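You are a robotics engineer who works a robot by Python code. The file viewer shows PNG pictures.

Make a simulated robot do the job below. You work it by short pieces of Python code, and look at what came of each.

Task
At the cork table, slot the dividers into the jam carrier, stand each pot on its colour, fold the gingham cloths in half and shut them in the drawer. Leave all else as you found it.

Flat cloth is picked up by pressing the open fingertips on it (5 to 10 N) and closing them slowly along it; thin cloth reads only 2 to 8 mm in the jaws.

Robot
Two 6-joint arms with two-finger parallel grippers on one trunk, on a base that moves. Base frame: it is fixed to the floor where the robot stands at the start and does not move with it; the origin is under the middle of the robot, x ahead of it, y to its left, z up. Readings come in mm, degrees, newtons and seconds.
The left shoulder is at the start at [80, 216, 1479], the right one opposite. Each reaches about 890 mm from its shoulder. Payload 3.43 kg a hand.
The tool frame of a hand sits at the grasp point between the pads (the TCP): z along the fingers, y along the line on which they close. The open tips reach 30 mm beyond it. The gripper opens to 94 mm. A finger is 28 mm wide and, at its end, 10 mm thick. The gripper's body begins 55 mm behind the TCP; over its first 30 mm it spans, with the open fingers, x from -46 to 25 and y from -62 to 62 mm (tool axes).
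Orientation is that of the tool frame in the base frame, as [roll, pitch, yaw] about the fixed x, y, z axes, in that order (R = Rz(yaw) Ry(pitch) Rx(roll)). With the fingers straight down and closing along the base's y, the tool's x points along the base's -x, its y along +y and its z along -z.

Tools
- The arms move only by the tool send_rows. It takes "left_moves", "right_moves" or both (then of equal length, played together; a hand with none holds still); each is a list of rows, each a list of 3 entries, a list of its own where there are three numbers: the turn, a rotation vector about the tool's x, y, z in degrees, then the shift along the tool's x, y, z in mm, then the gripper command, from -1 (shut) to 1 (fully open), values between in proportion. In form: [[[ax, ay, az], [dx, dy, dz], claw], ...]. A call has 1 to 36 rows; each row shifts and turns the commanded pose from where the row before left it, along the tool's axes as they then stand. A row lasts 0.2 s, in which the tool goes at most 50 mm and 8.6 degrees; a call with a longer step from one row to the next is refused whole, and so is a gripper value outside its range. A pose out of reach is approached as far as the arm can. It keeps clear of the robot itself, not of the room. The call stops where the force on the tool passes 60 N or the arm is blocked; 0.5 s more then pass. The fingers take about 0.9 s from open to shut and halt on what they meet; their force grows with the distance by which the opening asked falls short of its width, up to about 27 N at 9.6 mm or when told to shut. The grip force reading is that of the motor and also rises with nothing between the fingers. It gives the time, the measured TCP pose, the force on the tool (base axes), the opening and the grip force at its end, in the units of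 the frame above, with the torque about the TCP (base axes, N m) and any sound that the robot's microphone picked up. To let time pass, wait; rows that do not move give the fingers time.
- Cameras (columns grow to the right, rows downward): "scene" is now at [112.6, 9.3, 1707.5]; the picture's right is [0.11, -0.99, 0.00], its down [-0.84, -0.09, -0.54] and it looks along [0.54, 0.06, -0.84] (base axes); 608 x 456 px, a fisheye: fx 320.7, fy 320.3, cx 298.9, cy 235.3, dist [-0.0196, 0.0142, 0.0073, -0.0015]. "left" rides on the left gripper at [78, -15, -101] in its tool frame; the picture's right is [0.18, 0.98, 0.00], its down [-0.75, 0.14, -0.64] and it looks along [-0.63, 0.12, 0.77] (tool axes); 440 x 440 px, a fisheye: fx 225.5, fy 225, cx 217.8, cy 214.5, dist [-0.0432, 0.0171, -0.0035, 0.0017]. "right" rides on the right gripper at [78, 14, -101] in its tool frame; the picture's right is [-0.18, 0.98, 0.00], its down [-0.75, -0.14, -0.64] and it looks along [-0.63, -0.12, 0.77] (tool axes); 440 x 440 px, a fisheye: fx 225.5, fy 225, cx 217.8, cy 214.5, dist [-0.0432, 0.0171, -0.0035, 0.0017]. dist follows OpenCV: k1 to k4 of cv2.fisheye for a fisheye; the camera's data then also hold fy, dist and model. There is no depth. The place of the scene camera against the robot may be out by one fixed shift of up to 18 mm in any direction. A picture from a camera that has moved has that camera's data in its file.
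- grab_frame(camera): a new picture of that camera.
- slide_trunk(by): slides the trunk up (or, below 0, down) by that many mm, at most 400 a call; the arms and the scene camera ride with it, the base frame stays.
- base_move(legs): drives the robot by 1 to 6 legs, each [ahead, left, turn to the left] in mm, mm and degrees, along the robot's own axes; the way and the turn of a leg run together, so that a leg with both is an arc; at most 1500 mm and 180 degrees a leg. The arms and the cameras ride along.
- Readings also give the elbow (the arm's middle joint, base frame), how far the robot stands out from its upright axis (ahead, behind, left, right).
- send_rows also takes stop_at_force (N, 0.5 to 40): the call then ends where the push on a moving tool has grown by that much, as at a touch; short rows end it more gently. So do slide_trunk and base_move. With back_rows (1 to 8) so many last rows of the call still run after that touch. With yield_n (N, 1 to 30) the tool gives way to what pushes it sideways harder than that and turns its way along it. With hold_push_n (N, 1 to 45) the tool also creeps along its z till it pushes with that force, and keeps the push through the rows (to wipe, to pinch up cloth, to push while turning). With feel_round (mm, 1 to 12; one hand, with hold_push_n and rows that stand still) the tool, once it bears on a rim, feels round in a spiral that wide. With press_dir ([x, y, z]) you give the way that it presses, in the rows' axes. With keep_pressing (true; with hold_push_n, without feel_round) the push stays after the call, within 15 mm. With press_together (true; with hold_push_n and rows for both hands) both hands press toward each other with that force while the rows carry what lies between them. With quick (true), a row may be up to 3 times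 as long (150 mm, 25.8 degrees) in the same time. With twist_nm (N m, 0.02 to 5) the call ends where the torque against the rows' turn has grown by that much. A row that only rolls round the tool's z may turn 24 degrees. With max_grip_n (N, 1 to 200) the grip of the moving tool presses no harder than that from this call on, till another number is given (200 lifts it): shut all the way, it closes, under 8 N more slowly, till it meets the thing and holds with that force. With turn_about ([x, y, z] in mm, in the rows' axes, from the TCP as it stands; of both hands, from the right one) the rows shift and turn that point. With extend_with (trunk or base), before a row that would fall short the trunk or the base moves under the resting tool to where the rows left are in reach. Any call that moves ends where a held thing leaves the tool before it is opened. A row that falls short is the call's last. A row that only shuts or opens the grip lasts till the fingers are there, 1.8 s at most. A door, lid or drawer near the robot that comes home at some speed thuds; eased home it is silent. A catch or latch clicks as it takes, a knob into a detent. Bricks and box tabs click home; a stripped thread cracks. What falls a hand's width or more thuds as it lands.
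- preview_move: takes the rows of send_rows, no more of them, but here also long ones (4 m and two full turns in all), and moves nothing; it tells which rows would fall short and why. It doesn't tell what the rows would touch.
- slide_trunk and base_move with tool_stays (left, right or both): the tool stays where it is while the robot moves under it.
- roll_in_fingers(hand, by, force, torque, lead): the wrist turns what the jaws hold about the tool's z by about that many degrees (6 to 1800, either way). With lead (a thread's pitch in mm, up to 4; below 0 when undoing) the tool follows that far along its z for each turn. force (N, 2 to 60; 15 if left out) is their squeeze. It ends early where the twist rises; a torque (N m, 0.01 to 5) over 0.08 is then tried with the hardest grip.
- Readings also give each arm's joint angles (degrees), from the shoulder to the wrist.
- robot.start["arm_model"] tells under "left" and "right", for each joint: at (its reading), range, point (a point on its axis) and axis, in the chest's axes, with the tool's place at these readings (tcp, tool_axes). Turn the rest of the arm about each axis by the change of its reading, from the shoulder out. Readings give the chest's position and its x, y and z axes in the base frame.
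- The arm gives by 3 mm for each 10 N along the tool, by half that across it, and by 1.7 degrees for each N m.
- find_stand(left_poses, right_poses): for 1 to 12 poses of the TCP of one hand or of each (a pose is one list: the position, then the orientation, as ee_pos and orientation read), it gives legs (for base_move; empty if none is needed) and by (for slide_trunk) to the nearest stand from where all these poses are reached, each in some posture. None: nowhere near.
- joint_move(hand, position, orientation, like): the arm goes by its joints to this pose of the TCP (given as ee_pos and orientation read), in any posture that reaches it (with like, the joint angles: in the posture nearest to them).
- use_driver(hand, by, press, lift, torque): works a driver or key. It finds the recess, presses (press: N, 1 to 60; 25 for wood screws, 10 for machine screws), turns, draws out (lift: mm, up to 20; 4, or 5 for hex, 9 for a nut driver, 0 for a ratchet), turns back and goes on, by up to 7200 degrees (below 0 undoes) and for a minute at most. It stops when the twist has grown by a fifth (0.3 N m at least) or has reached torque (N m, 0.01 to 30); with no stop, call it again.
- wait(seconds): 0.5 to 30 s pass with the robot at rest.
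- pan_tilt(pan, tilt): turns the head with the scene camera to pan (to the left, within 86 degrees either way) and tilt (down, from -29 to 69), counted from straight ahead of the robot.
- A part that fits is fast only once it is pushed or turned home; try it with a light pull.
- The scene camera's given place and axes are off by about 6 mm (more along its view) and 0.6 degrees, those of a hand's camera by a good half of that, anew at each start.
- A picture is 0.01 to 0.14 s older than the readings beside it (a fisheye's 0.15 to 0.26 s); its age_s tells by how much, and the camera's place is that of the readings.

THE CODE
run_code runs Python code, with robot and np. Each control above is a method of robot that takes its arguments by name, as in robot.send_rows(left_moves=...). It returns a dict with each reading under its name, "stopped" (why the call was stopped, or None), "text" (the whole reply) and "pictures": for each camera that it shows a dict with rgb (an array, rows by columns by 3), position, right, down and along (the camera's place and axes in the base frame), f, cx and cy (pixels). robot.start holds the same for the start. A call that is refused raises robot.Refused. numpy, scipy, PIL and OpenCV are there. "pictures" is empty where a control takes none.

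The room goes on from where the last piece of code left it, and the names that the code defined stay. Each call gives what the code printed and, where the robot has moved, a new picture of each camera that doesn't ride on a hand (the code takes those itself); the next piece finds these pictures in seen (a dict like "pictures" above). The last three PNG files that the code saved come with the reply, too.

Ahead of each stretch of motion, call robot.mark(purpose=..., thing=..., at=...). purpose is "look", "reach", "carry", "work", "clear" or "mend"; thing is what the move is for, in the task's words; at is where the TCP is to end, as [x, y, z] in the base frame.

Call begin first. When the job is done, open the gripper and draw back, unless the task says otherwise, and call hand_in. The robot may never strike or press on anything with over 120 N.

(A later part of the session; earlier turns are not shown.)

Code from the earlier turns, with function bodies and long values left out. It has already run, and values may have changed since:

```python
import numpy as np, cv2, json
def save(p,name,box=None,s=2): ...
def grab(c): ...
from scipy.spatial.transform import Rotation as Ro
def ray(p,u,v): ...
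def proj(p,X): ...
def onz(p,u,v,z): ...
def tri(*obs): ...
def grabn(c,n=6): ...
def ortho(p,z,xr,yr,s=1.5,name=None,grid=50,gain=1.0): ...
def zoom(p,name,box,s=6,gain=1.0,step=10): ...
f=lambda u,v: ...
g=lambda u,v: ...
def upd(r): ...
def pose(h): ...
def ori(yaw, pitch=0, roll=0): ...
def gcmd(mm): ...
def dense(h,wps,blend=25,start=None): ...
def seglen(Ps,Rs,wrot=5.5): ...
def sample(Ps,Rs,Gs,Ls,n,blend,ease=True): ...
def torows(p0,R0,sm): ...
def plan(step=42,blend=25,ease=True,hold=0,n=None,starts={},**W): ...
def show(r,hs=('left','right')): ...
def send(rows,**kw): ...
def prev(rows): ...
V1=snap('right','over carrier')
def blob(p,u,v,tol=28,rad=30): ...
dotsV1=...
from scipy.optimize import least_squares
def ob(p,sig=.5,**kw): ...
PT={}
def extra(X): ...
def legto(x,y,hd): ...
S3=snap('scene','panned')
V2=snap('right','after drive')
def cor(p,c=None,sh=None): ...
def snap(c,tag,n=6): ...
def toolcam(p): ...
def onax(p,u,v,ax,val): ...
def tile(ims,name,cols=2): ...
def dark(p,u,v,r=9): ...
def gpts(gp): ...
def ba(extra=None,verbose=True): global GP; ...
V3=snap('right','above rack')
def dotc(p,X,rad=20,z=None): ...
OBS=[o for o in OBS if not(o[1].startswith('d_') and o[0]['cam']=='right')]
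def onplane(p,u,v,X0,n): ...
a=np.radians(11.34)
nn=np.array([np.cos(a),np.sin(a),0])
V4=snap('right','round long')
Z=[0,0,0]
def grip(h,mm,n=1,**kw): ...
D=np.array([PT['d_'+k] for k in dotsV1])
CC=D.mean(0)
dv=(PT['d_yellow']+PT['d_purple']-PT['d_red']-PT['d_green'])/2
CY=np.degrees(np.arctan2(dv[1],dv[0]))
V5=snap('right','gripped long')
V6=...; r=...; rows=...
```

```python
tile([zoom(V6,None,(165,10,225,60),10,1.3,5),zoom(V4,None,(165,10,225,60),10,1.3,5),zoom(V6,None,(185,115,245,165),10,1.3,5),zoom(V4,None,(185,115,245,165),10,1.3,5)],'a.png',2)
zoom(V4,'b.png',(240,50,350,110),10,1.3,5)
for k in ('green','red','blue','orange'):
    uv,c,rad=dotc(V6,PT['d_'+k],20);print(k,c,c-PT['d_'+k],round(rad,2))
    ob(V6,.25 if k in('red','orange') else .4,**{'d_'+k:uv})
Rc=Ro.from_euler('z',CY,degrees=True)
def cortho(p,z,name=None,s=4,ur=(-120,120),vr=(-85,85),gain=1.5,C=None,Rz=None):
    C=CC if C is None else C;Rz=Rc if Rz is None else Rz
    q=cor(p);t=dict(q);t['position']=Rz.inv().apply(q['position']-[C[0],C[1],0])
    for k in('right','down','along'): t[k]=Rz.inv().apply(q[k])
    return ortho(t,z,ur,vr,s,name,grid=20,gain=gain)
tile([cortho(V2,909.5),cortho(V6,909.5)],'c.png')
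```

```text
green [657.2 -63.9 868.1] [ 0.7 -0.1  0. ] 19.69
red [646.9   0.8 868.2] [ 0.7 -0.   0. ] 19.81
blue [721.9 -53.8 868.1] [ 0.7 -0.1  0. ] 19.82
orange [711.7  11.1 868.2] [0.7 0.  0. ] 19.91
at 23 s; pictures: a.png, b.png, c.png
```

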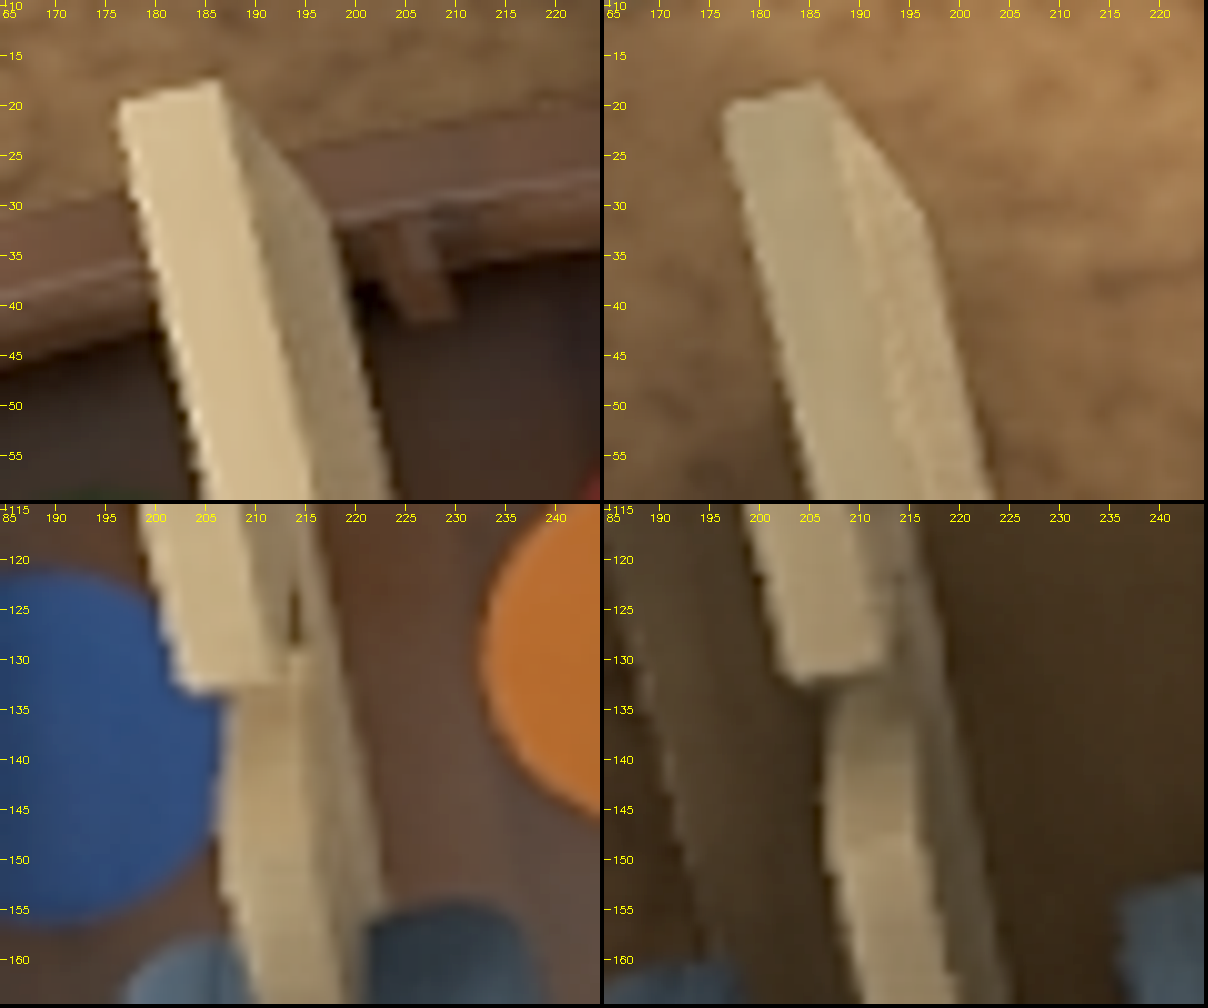

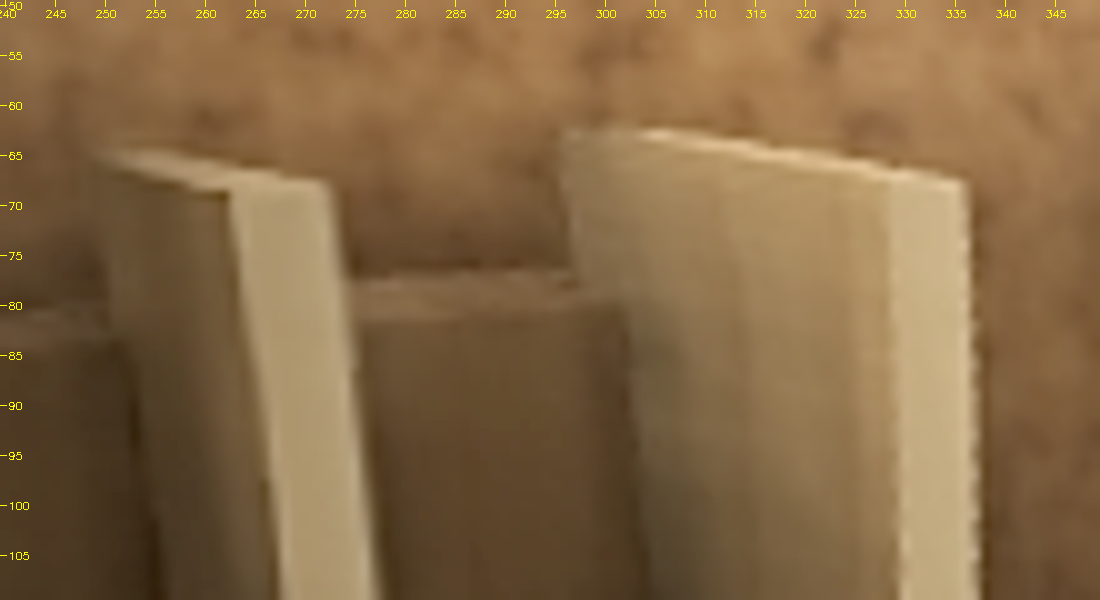

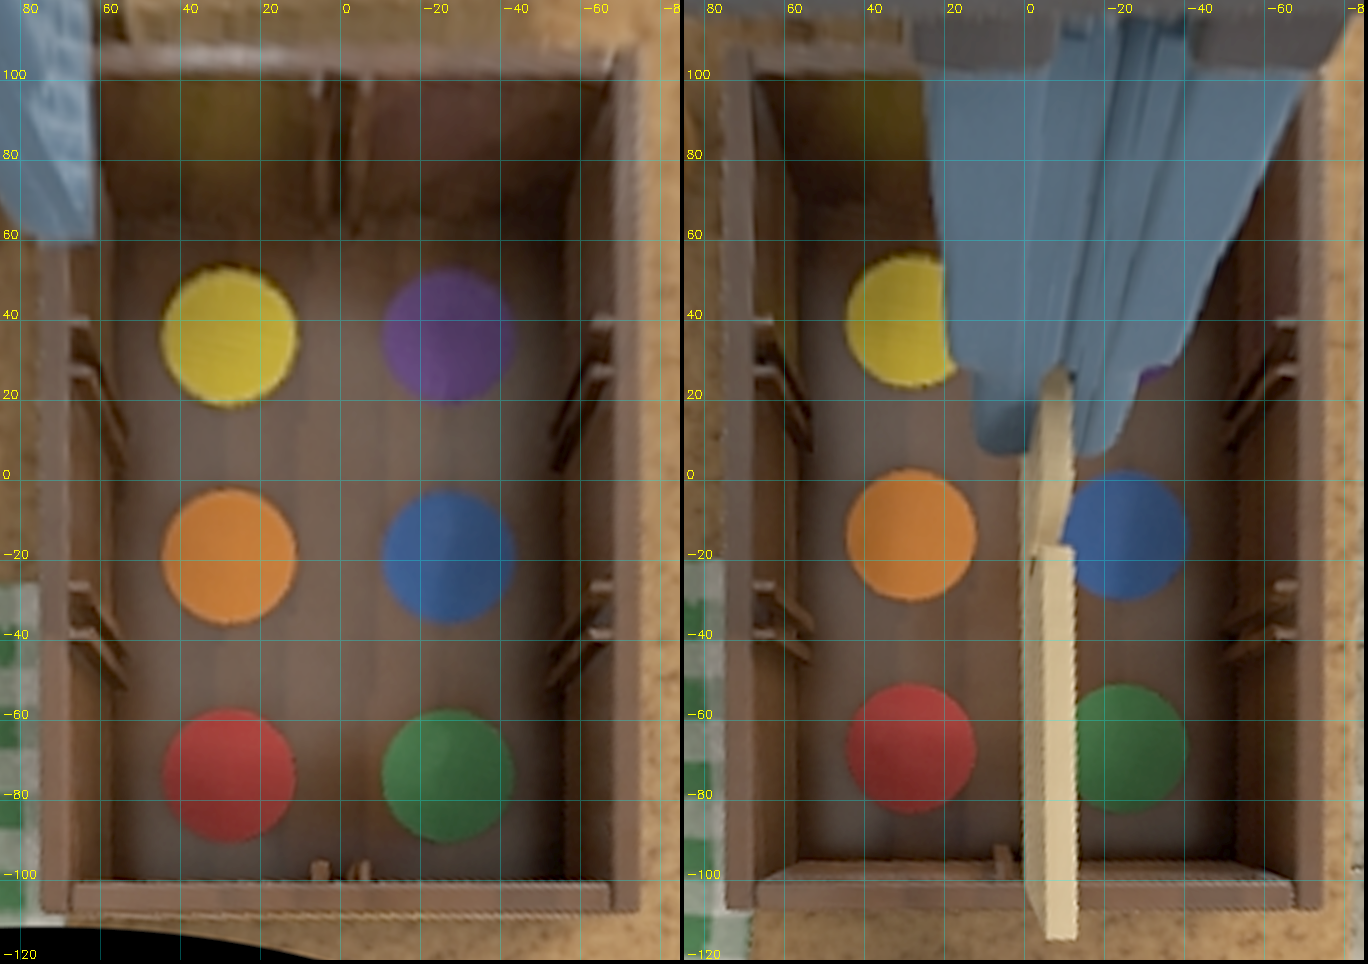

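```python
T6=toolcam(V6)
for uv in [(176.4,19.6),(186.3,17.4),(202.7,133.3),(212,131.8),(208,149.5),(216.5,148.3)]: print(uv,onax(T6,*uv,2,7.6))
for uv in [(193,25),(197.5,31.5),(223,154)]: print('face',uv,[onax(T6,*uv,1,y) for y in (2.0,2.5,3.0)], onax(T6,*uv,2,63))
print('s1 bottom',tri((cor(V4),295.5,62.5),(cor(V3),247.2,62.8)))
print('s1 top',tri((cor(V4),332.5,67.3),(cor(V3),259.7,63.3)))
print('s2 top',tri((cor(V4),267.5,68),(cor(V3),212.5,70.5)))
c6=np.array([716.9,-21.35,0])
tocar=lambda X: Rc.inv().apply(np.array(X)-c6)
print('tcp',tocar(V6['tcp']))
for uv in [(181.35,18.5),(207.3,132.5),(212.2,148.9)]: print(tocar(V6['tcp']+V6['R'].apply(onax(T6,*uv,2,7.6))))
for uv in [(200,31.2),(215,28.8),(170,36.7),(204,32)]: print('wall inner',tocar(onz(cor(V6),*uv,909.3)))
```

```text
(176.4, 19.6) [99.7 -2.1  7.6]
(186.3, 17.4) [99.6  2.4  7.6]
(202.7, 133.3) [38.3 -2.4  7.6]
(212, 131.8) [38.2  2.4  7.6]
(208, 149.5) [28.6 -1.7  7.6]
(216.5, 148.3) [28.5  2.9  7.6]
face (193, 25) [array([101.4,   2. ,  44.6]), array([100.1,   2.5,  37.4]), array([98.8,  3. , 30.2])] [104.7   0.7  63. ]
face (197.5, 31.5) [array([100.5,   2. ,  74.9]), array([99.3,  2.5, 66.2]), array([98.1,  3. , 57.6])] [98.9  2.7 63. ]
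face (223, 154) [array([-3.9,  2. , 69. ]), array([-0. ,  2.5, 60.7]), array([ 3.9,  3. , 52.3])] [-1.1  2.4 63. ]
s1 bottom (array([896.2, -52.8, 867.2]), [array([0. , 0.4]), array([-0. , -0.3])])
s1 top (array([893.3, -54. , 919.6]), [array([0. , 0.3]), array([-0. , -0.2])])
s2 top (array([928.1, -46.8, 920.6]), [array([0.1, 1.1]), array([-0.1, -0.7])])
tcp [ -1.   -0.8 982.4]
[-100.7   -1.7  975.3]
[-39.3  -1.2 975. ]
[-29.6  -0.5 975. ]
wall inner [-101.7    2.2  909.3]
wall inner [-101.5   13.   909.3]
wall inner [-102.7  -20.   909.3]
wall inner [-100.4    4.8  909.3]
at 23 s; pictures: none, as the robot has not moved
```

```python
t=c6+Rc.apply([-0.35,0,0])
rows=plan(right=[([t[0],t[1],976],ori(CY)),([t[0],t[1],928.5],None)],blend=1,n=12,ease=False)
robot.mark(purpose='carry',thing='long divider',at=[t[0],t[1],930])
r=send(rows,stop_at_force=8)
V7=snap('right','long in');save(V7,'r.png',None,2.4)
```

```text
right pos [717.8, -21.4, 930.3] ori [180.0, -0.3, -171.3] F [1.0, 0.6, 5.4] T [-0.24, 0.02, 0.24] gap 4.1 gf 27.6 q [54.8, -1.7, 0.0, 101.9, -0.1, -100.5, -21.4]
t 25.6 stopped None chest [177.8, 161.0, 1478.5] base [178.4, 158.1, 42.1] []
  >> right joints allow a turn about the tool's z of: [190.0, -150.0]
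at 26 s; pictures: scene, r.png
```

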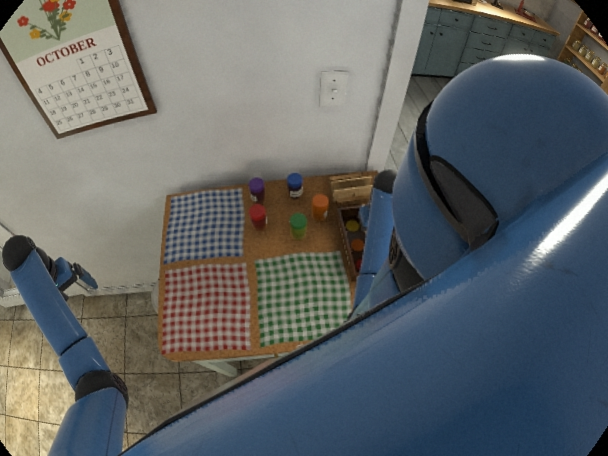

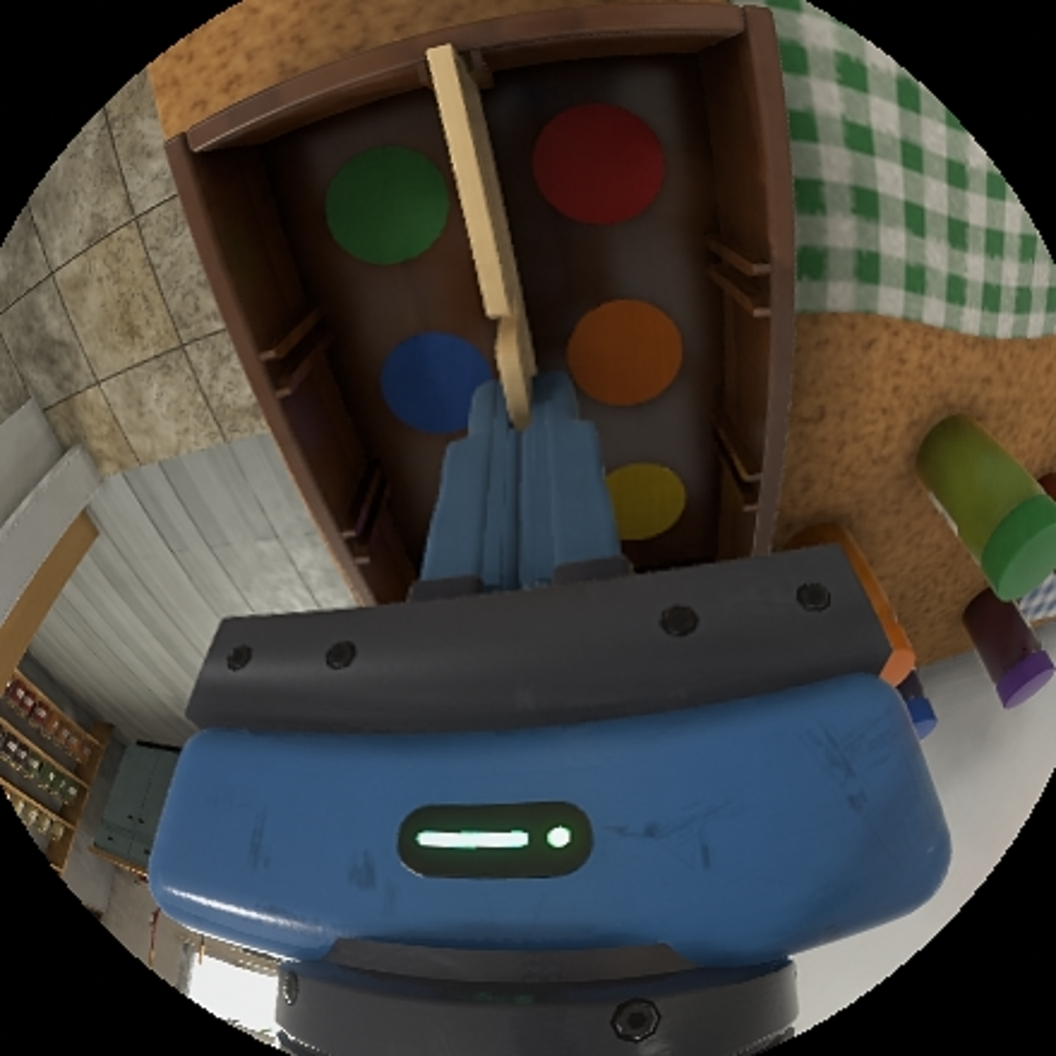

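```python
robot.mark(purpose='work',thing='long divider',at=[717.5,-21.4,930])
r=send({'right_moves':[[Z,[0,0,1.5],-1],[Z,[0,0,1.5],-1]]})
S4=snap('scene','long in')
tile([zoom(S3,None,(310,160,390,230),7,1.2),zoom(S4,None,(310,160,390,230),7,1.2)],'a.png')
for k in ('green','red','orange'):
    uv,c,rad=dotc(V7,PT['d_'+k],20);print(k,c,c-PT['d_'+k],round(rad,2))
```

```text
right pos [717.6, -21.4, 929.9] ori [-180.0, -0.1, -171.2] F [1.0, 3.2, 12.1] T [-0.2, 0.01, 0.27] gap 3.9 gf 26.5 q [54.9, -1.7, 0.0, 101.7, 0.0, -100.2, -21.6]
t 26.2 stopped None chest [176.5, 161.4, 1478.7] base [178.4, 158.1, 42.1] []
  >> right joints allow a turn about the tool's z of: [190.0, -150.0]
green [658.1 -62.7 868.1] [1.6 1.2 0. ] 19.29
red [648.2   0.9 868.2] [2.  0.1 0. ] 19.21
orange [711.7  10.6 868.2] [ 0.8 -0.5  0. ] 19.43
at 26 s; pictures: scene, a.png
```

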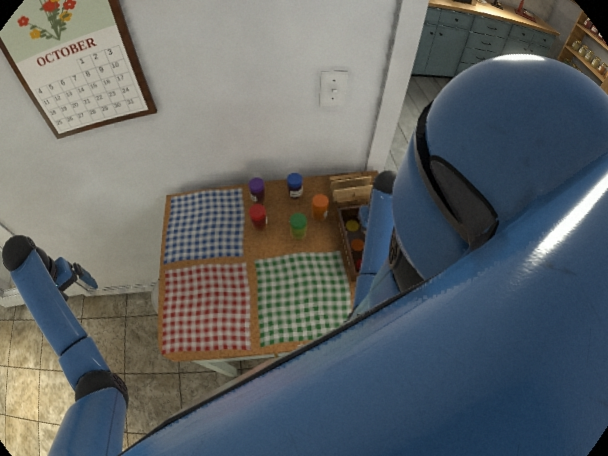

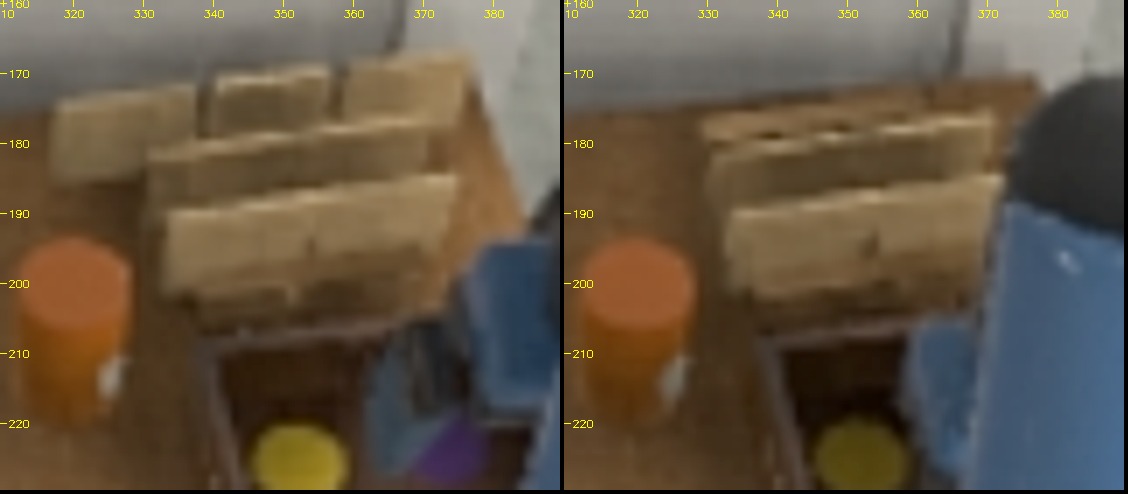

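```python
robot.mark(purpose='clear',thing='long divider',at=[717.6,-21.4,975])
r=send({'right_moves':[[Z,[0,0,-3.5],-1],[Z,Z,gcmd(22)]]})
a=np.radians(11.1);al=np.array([-np.sin(a),np.cos(a),0])
s1c=np.array([881.0,11.4,0]);s2c=np.array([915.3,18.7,0])
g1=s1c+22*al
p,_=pose('right')
rows=plan(right=[([p[0],p[1],975],None,22),([g1[0]-8,g1[1]-2,975],ori(101.1)),([g1[0],g1[1],962],None),([g1[0],g1[1],930],None)],blend=12,step=32)
prev(rows)
robot.mark(purpose='reach',thing='first short divider',at=[g1[0],g1[1],930])
r=send(rows)
V8=snap('right','round s1');save(V8,'r.png',None,2.4)
```

```text
right pos [716.7, -21.6, 928.6] ori [-180.0, 0.0, -171.2] F [-0.3, 0.4, 1.6] T [-0.18, -0.14, 0.34] gap 21.8 gf 0.1 q [54.9, -1.9, 0.0, 101.9, 0.0, -100.0, -21.5]
t 27.1 stopped None chest [177.5, 160.8, 1478.5] base [178.3, 158.1, 42.0] []
  >> right joints allow a turn about the tool's z of: [190.0, -150.0]
every row is in reach
right pos [876.7, 33.1, 930.1] ori [179.9, -0.1, -79.0] F [0.9, -0.5, 1.7] T [0.2, 0.02, 0.17] gap 21.8 gf 0.2 q [44.6, 23.3, 0.0, 68.8, -0.1, -92.2, -103.4]
t 32.1 stopped None chest [177.5, 160.8, 1478.5] base [178.4, 158.1, 42.1] []
  >> right joints allow a turn about the tool's z of: [270.0, -60.0]
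at 32 s; pictures: scene, r.png
```

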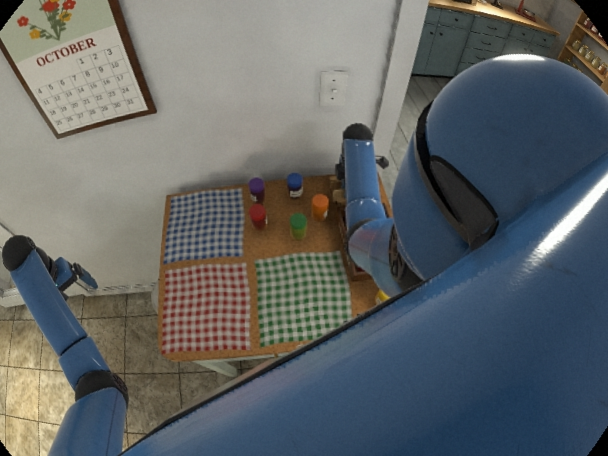

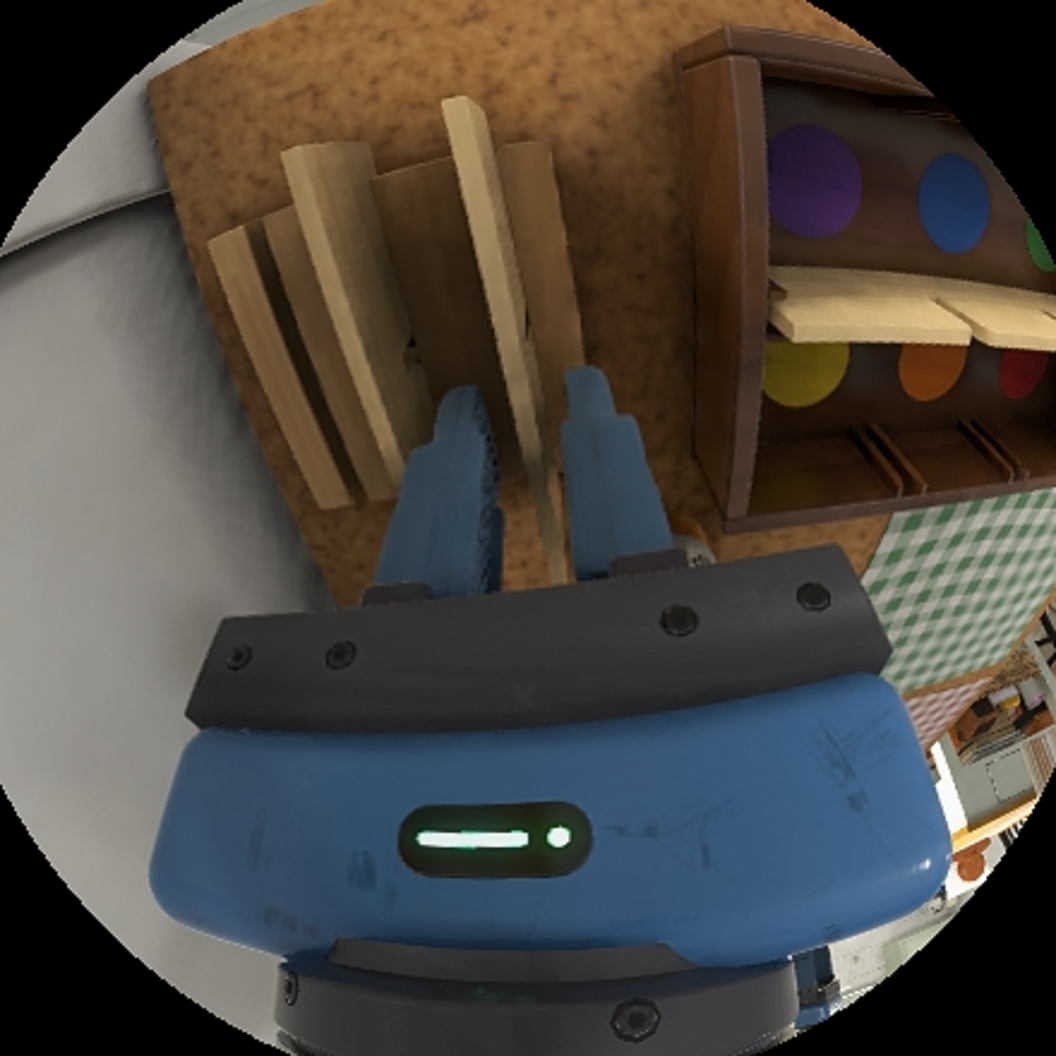

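```python
r=grip('right',0)
t=c6+Rc.apply([-33.2,22,0])
if 1.5<r['right_finger_gap']<8:
    robot.mark(purpose='carry',thing='first short divider',at=[t[0],t[1],930])
    p,_=pose('right')
    rows=plan(right=[([p[0],p[1],1003],None,0),([t[0]+6,t[1]+1,1003],ori(CY+90)),([t[0],t[1],992],None)],blend=14,step=32)
    prev(rows);r=send(rows)
    V9=snap('right','s1 over carrier');save(V9,'r.png',None,2.4)
    zoom(V9,'a.png',(160,10,260,190),6,1.3,5)
```

```text
right pos [877.1, 32.2, 929.8] ori [179.9, -0.1, -79.0] F [0.5, -0.4, 1.9] T [0.18, -0.05, 0.15] gap 4.1 gf 27.0 q [44.7, 23.3, 0.0, 68.7, -0.1, -92.1, -103.5]
t 32.8 stopped None chest [177.6, 160.8, 1478.5] base [178.4, 158.1, 42.1] []
  >> right joints allow a turn about the tool's z of: [270.0, -60.0]
every row is in reach
right pos [680.7, -4.2, 992.3] ori [-179.7, -0.1, -80.9] F [-0.2, 0.0, 2.4] T [-0.11, 0.02, 0.13] gap 3.9 gf 26.9 q [53.3, -6.7, 0.0, 118.4, 0.0, -111.4, -110.2]
t 35.5 stopped None chest [177.9, 160.8, 1478.5] base [178.4, 158.1, 42.1] []
  >> right joints allow a turn about the tool's z of: [280.0, -60.0]
at 35 s; pictures: scene, r.png, a.png
```

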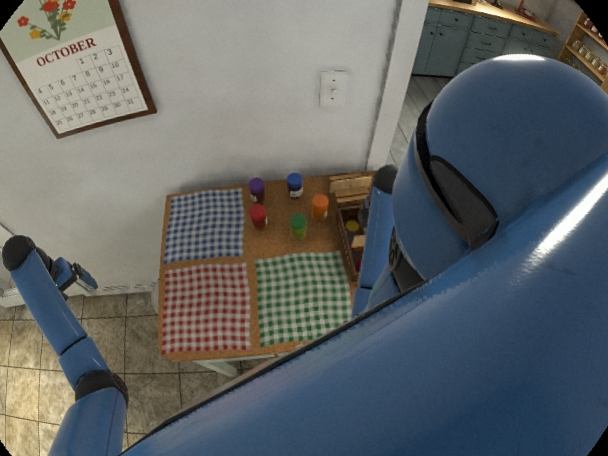

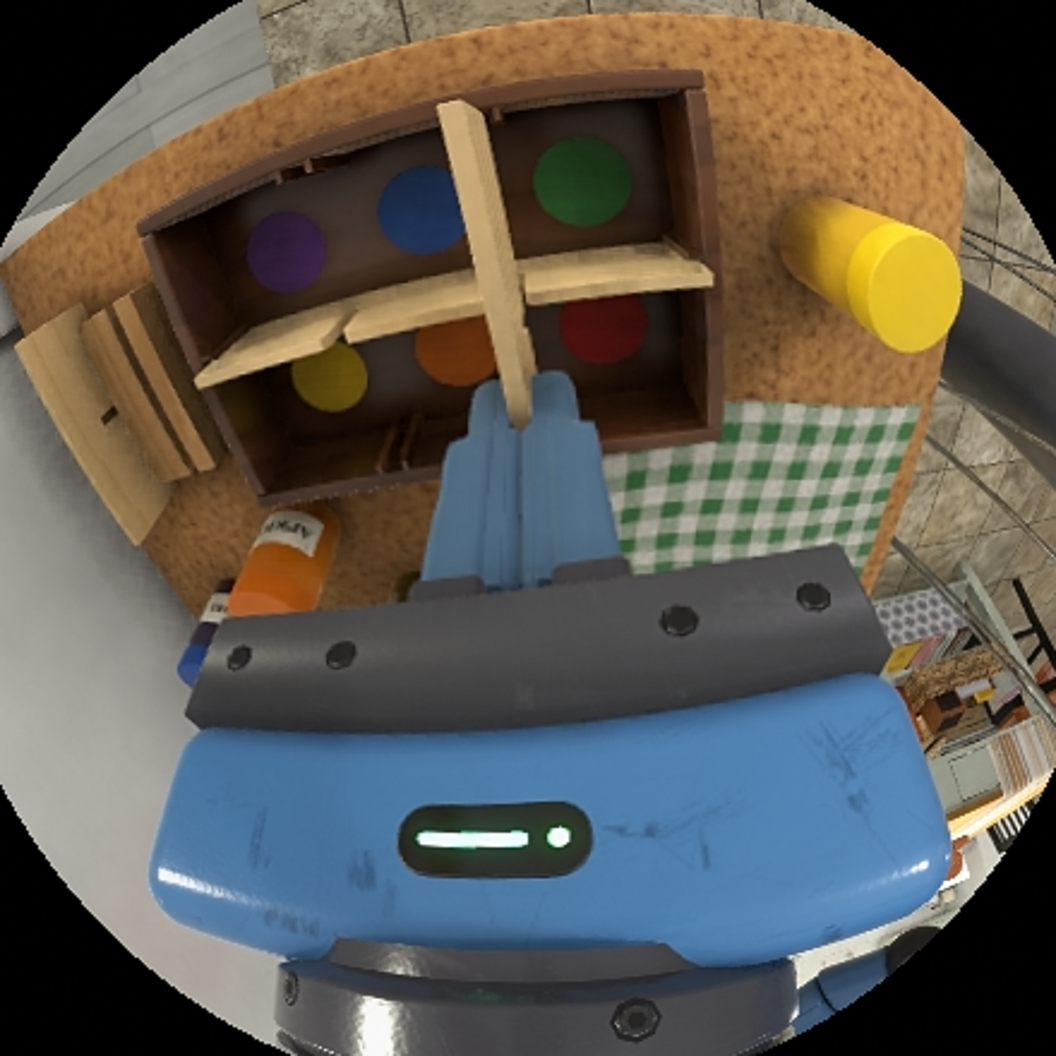

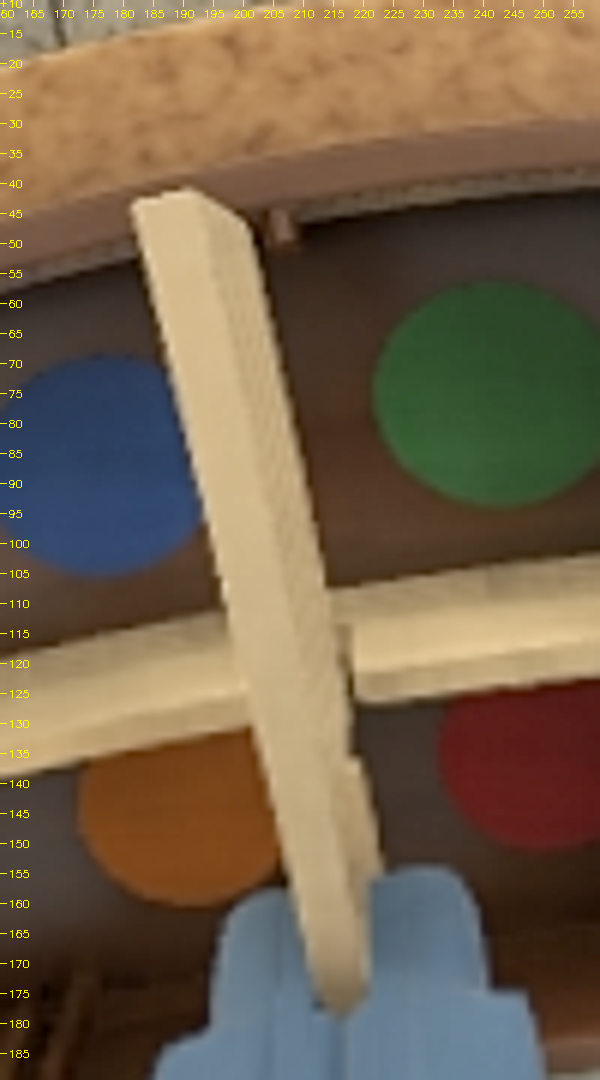

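```python
def dotframe(V,keys,z=867.0):
    A=[];B=[]
    loc=dict(red=(-65.7,32.85),green=(-65.7,-32.85),orange=(0,32.85),blue=(0,-32.85),yellow=(65.7,32.85),purple=(65.7,-32.85))
    for k in keys:
        X=PT['d_'+k].copy();X[2]=z
        uv,c,rad=dotc(V,X,20);A.append(loc[k]);B.append(c[:2]);print(k,c,round(rad,2))
    A=np.array(A)@[1,1j];B=np.array(B)@[1,1j]
    m=((B-B.mean())*np.conj(A-A.mean())).sum()/(abs(A-A.mean())**2).sum()
    o=B.mean()-m/abs(m)*A.mean()
    print('centre %.2f %.2f yaw %.2f scale %.4f'%(o.real,o.imag,np.degrees(np.angle(m)),abs(m)))
    return np.array([o.real,o.imag,0]),np.degrees(np.angle(m))
c9,y9=dotframe(V9,['green','blue','purple'])
R9=Ro.from_euler('z',y9,degrees=True);tocar=lambda X:R9.inv().apply(np.array(X)-c9)
T9=toolcam(V9)
for uv in [(181.5,43.2),(191.3,40.7),(215.8,177.5)]:
    x=onax(T9,*uv,2,9);print(uv,x,tocar(V9['tcp']+V9['R'].apply(x)))
for uv in [(217.3,136),(214.5,107),(200.5,47)]:
    x=onax(T9,*uv,2,63);print('bottom',uv,x,tocar(V9['tcp']+V9['R'].apply(x)))
print('tcp',tocar(V9['tcp']))
tile([cortho(V9,909.3,C=c9,Rz=R9),cortho(V9,921,C=c9,Rz=R9)],'c.png')
```

```text
green [657.7 -63.5 867. ] 19.75
blue [722.8 -53.1 867. ] 19.66
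purple [787.6 -43.1 867. ] 19.71
centre 717.58 -20.78 yaw 8.96 scale 1.0006
(181.5, 43.2) [87.5 -2.2  9. ] [-31.4 -65.4 983.5]
(191.3, 40.7) [87.6  2.5  9. ] [-36.  -65.5 983.4]
(215.8, 177.5) [10.4 -0.6  9. ] [-33.1  11.7 983.3]
bottom (217.3, 136) [15.7  1.1 63. ] [-34.6   6.3 929.3]
bottom (214.5, 107) [39.4  3.4 63. ] [-36.9 -17.4 929.4]
bottom (200.5, 47) [87.   2.7 63. ] [-36.  -65.  929.4]
tcp [-33.9  22.1 992.3]
at 35 s; pictures: c.png
```

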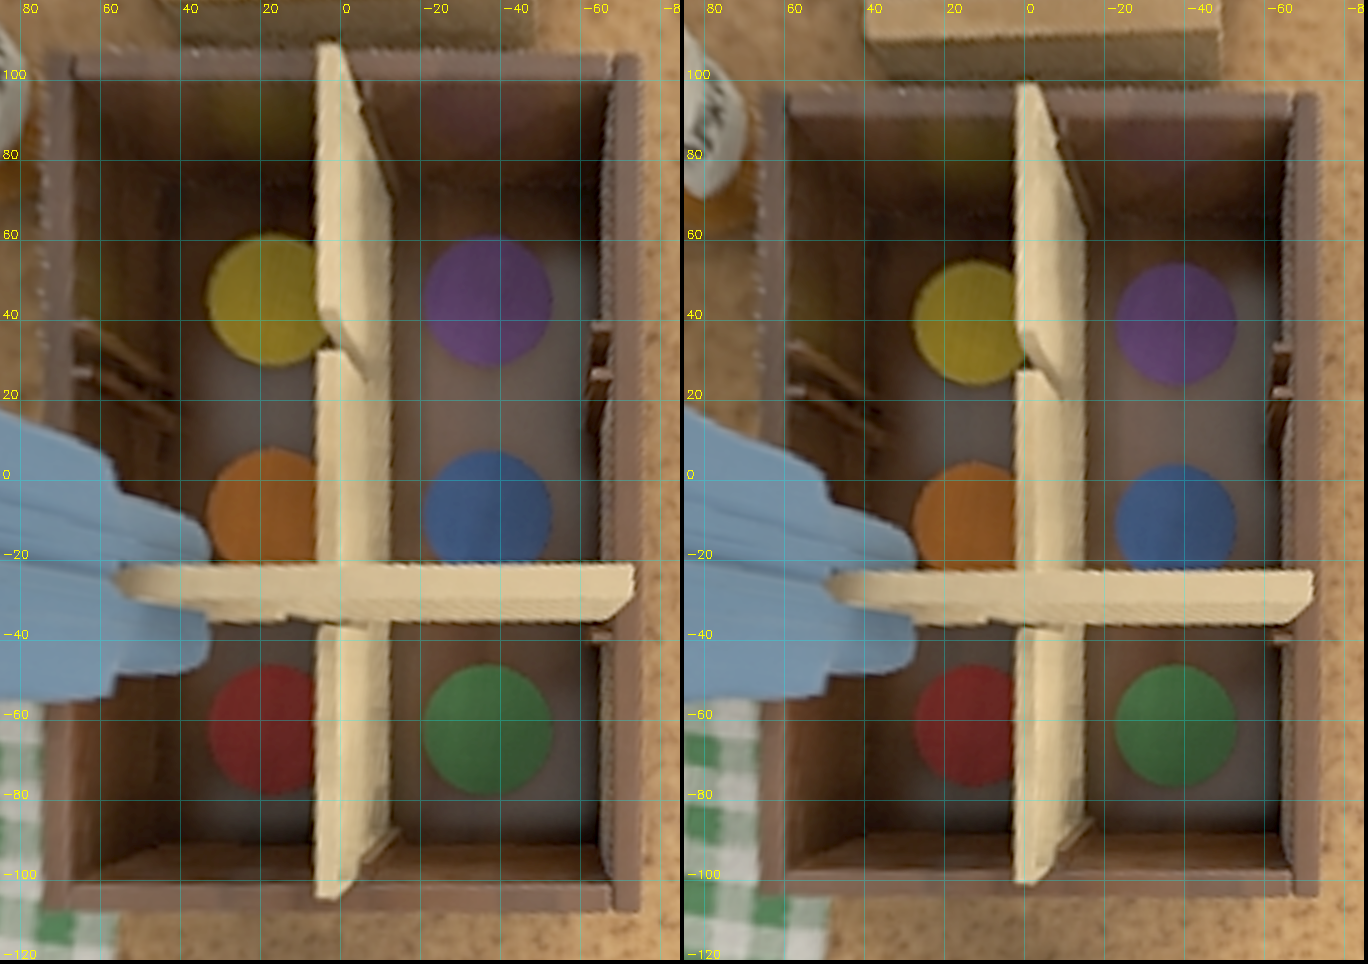

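```python
t=c9+R9.apply([-33.0,20.9,0])
rows=plan(right=[([t[0],t[1],987],ori(y9+90)),([t[0],t[1],926],None)],blend=1,n=14,ease=False)
robot.mark(purpose='carry',thing='first short divider',at=[t[0],t[1],930])
r=send(rows,stop_at_force=10)
V10=snap('right','s1 in');save(V10,'r.png',None,2.4)
```

```text
right pos [681.4, -5.2, 929.7] ori [179.8, -0.1, -80.9] F [0.8, -0.7, 2.1] T [0.02, -0.14, 0.12] gap 3.9 gf 27.7 q [53.3, -7.8, 0.0, 108.1, -0.1, -100.4, -110.3]
t 39.1 stopped stopped in row 14 (right hand): the force on the tool changed by as much as was asked; the commanded pose now lies on the row's line, as far along as the tool got chest [177.3, 160.9, 1478.5] base [178.4, 158.1, 42.0] []
  >> right joints allow a turn about the tool's z of: [280.0, -60.0] | stopped in row 14 (right hand): the force on the tool changed by as much as was asked; the commanded pose now lies on the row's line, as far along as the tool got
at 39 s; pictures: scene, r.png
```

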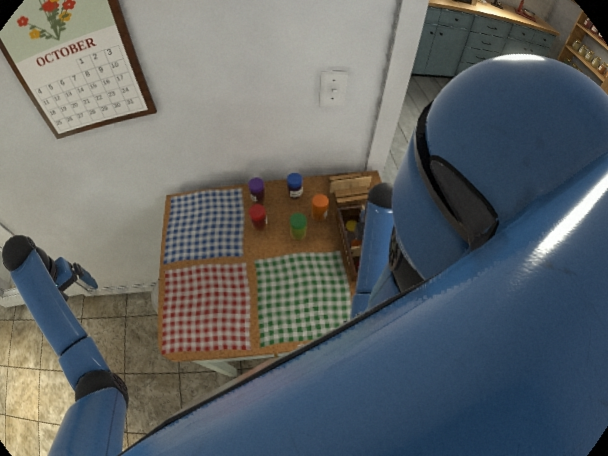

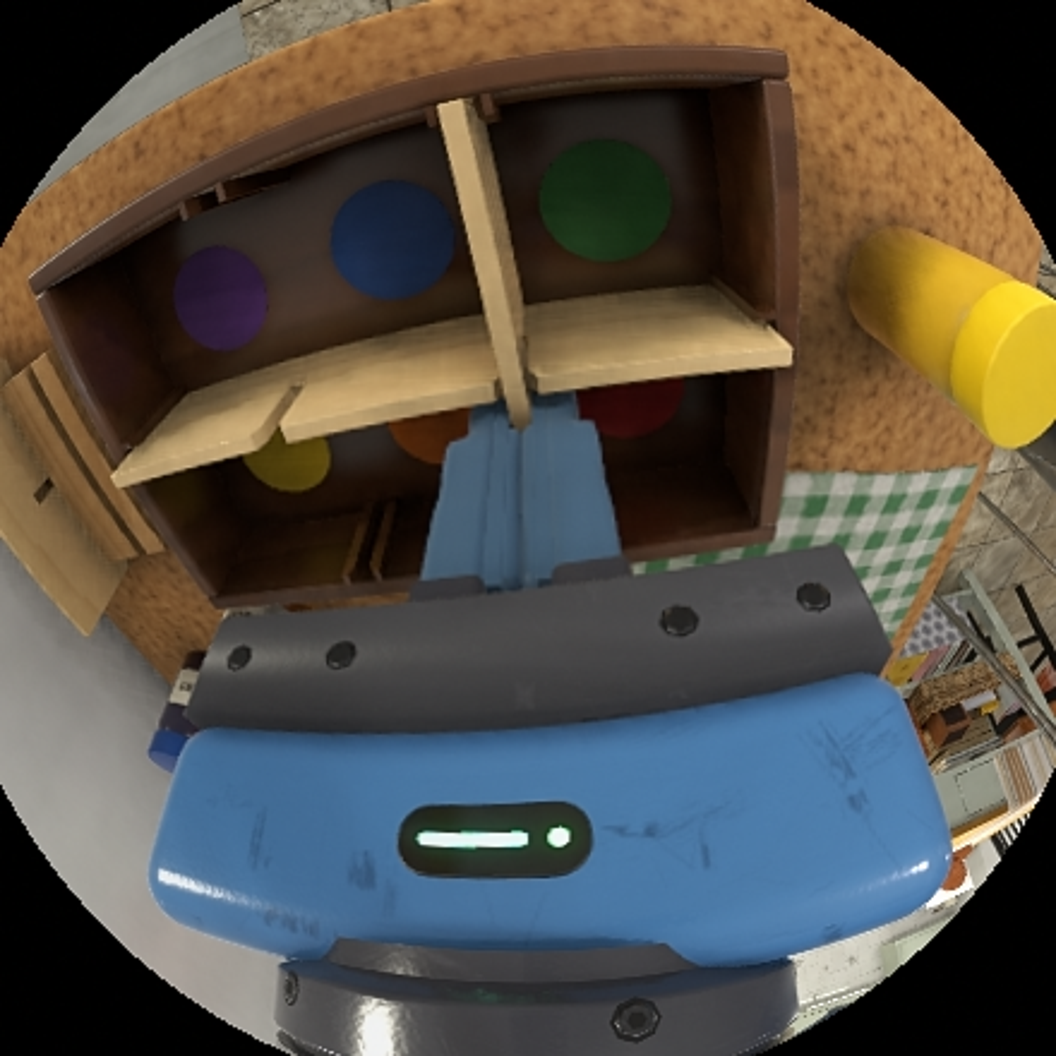

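```python
robot.mark(purpose='clear',thing='first short divider',at=[681.4,-5.2,972])
r=grip('right',22)
g2=s2c+21*al
p,_=pose('right')
rows=plan(right=[([p[0],p[1],974],None,22),([g2[0]-8,g2[1]-2,974],ori(101.1)),([g2[0],g2[1],962],None),([g2[0],g2[1],930],None)],blend=12,step=34)
prev(rows)
robot.mark(purpose='reach',thing='second short divider',at=[g2[0],g2[1],930])
r=send(rows)
V11=snap('right','round s2');save(V11,'r.png',None,2)
T=toolcam(V11)
```

```text
right pos [681.3, -5.0, 929.4] ori [179.8, -0.1, -80.9] F [0.8, -0.2, 1.5] T [-0.01, -0.14, 0.16] gap 21.8 gf 0.1 q [53.3, -7.8, 0.0, 108.1, -0.1, -100.4, -110.3]
t 39.8 stopped None chest [177.4, 160.9, 1478.5] base [178.4, 158.2, 42.1] []
  >> right joints allow a turn about the tool's z of: [280.0, -60.0]
every row is in reach
right pos [911.6, 38.4, 930.0] ori [-179.9, 0.0, -79.0] F [0.8, -0.5, 1.2] T [0.12, 0.06, 0.21] gap 21.8 gf 0.0 q [43.9, 30.2, 0.0, 57.7, 0.1, -87.8, -102.7]
t 42.8 stopped None chest [177.4, 160.8, 1478.6] base [178.3, 158.1, 42.1] []
  >> right joints allow a turn about the tool's z of: [270.0, -70.0]
at 43 s; pictures: scene, r.png
```

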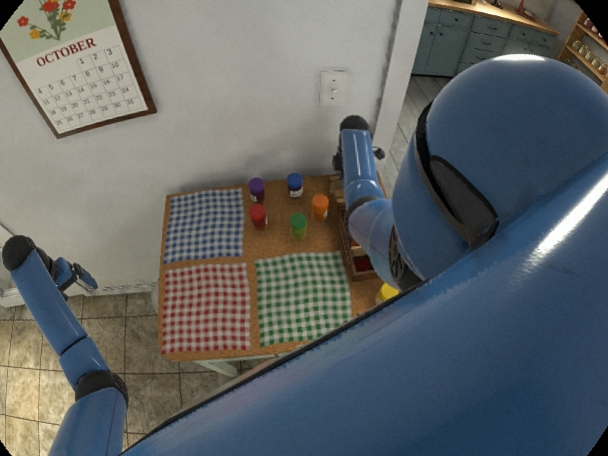

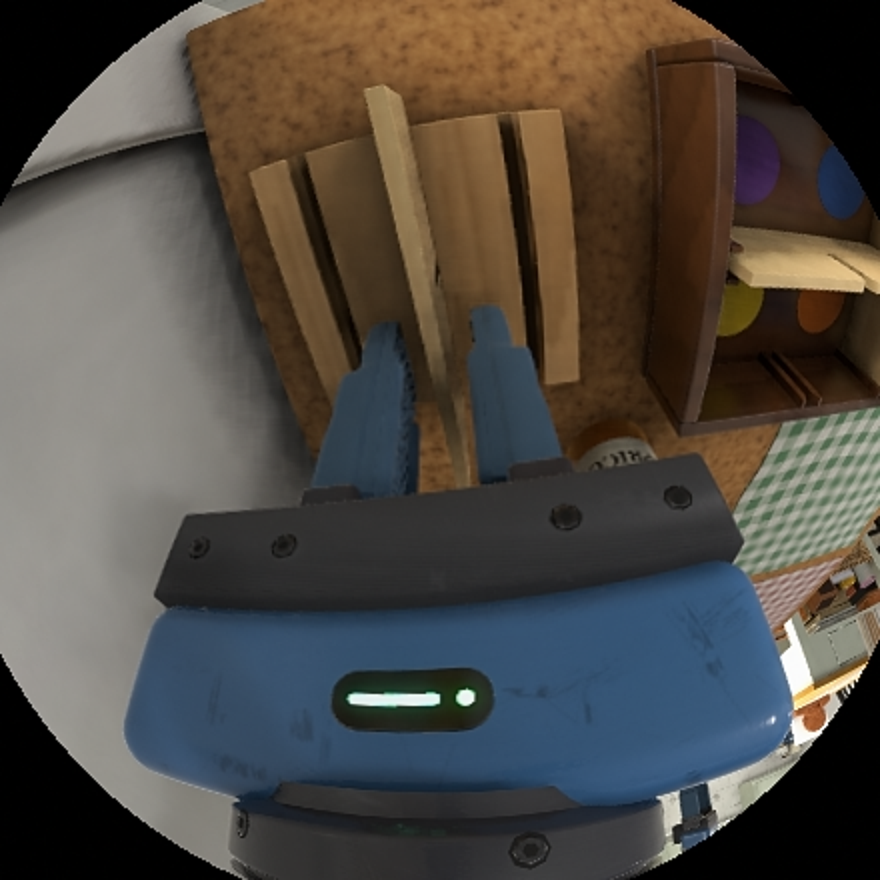

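```python
r=grip('right',0)
t=c9+R9.apply([32.6,19.8,0])
if 1.5<r['right_finger_gap']<8:
    robot.mark(purpose='carry',thing='second short divider',at=[t[0],t[1],930])
    p,_=pose('right')
    rows=plan(right=[([p[0],p[1],1002],None,0),([t[0]+6,t[1]+1,1002],ori(y9+90)),([t[0],t[1],992],None)],blend=14,step=32)
    prev(rows);r=send(rows)
    V12=snap('right','s2 over carrier');save(V12,'r.png',None,2)
    zoom(V12,'a.png',(160,10,260,190),6,1.3,5)
    c12,y12=dotframe(V12,['purple','green'])
    R12=Ro.from_euler('z',y9,degrees=True)
    tile([cortho(V12,909.3,C=c9,Rz=R9),cortho(V12,921,C=c9,Rz=R9)],'c.png')
```

```text
right pos [911.1, 38.6, 930.4] ori [-179.9, 0.0, -79.0] F [1.2, -0.4, 2.2] T [0.1, 0.08, 0.14] gap 3.9 gf 27.4 q [43.9, 30.0, 0.0, 58.0, 0.1, -88.0, -102.7]
t 43.5 stopped None chest [177.5, 160.8, 1478.6] base [178.4, 158.1, 42.1] []
  >> right joints allow a turn about the tool's z of: [270.0, -70.0]
every row is in reach
right pos [747.8, 4.0, 991.4] ori [-179.9, 0.0, -80.9] F [1.8, -0.6, 1.4] T [0.04, 0.09, 0.18] gap 3.9 gf 27.1 q [50.1, 3.5, 0.0, 107.2, 0.1, -110.6, -107.0]
t 46.0 stopped None chest [178.2, 160.8, 1478.5] base [178.4, 158.1, 42.1] []
  >> right joints allow a turn about the tool's z of: [270.0, -60.0]
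purple [787.1 -43.  867. ] 19.6
green [657.  -63.4 867. ] 19.54
centre 716.97 -20.71 yaw 8.90 scale 1.0027
at 46 s; pictures: scene, r.png, a.png, c.png
```

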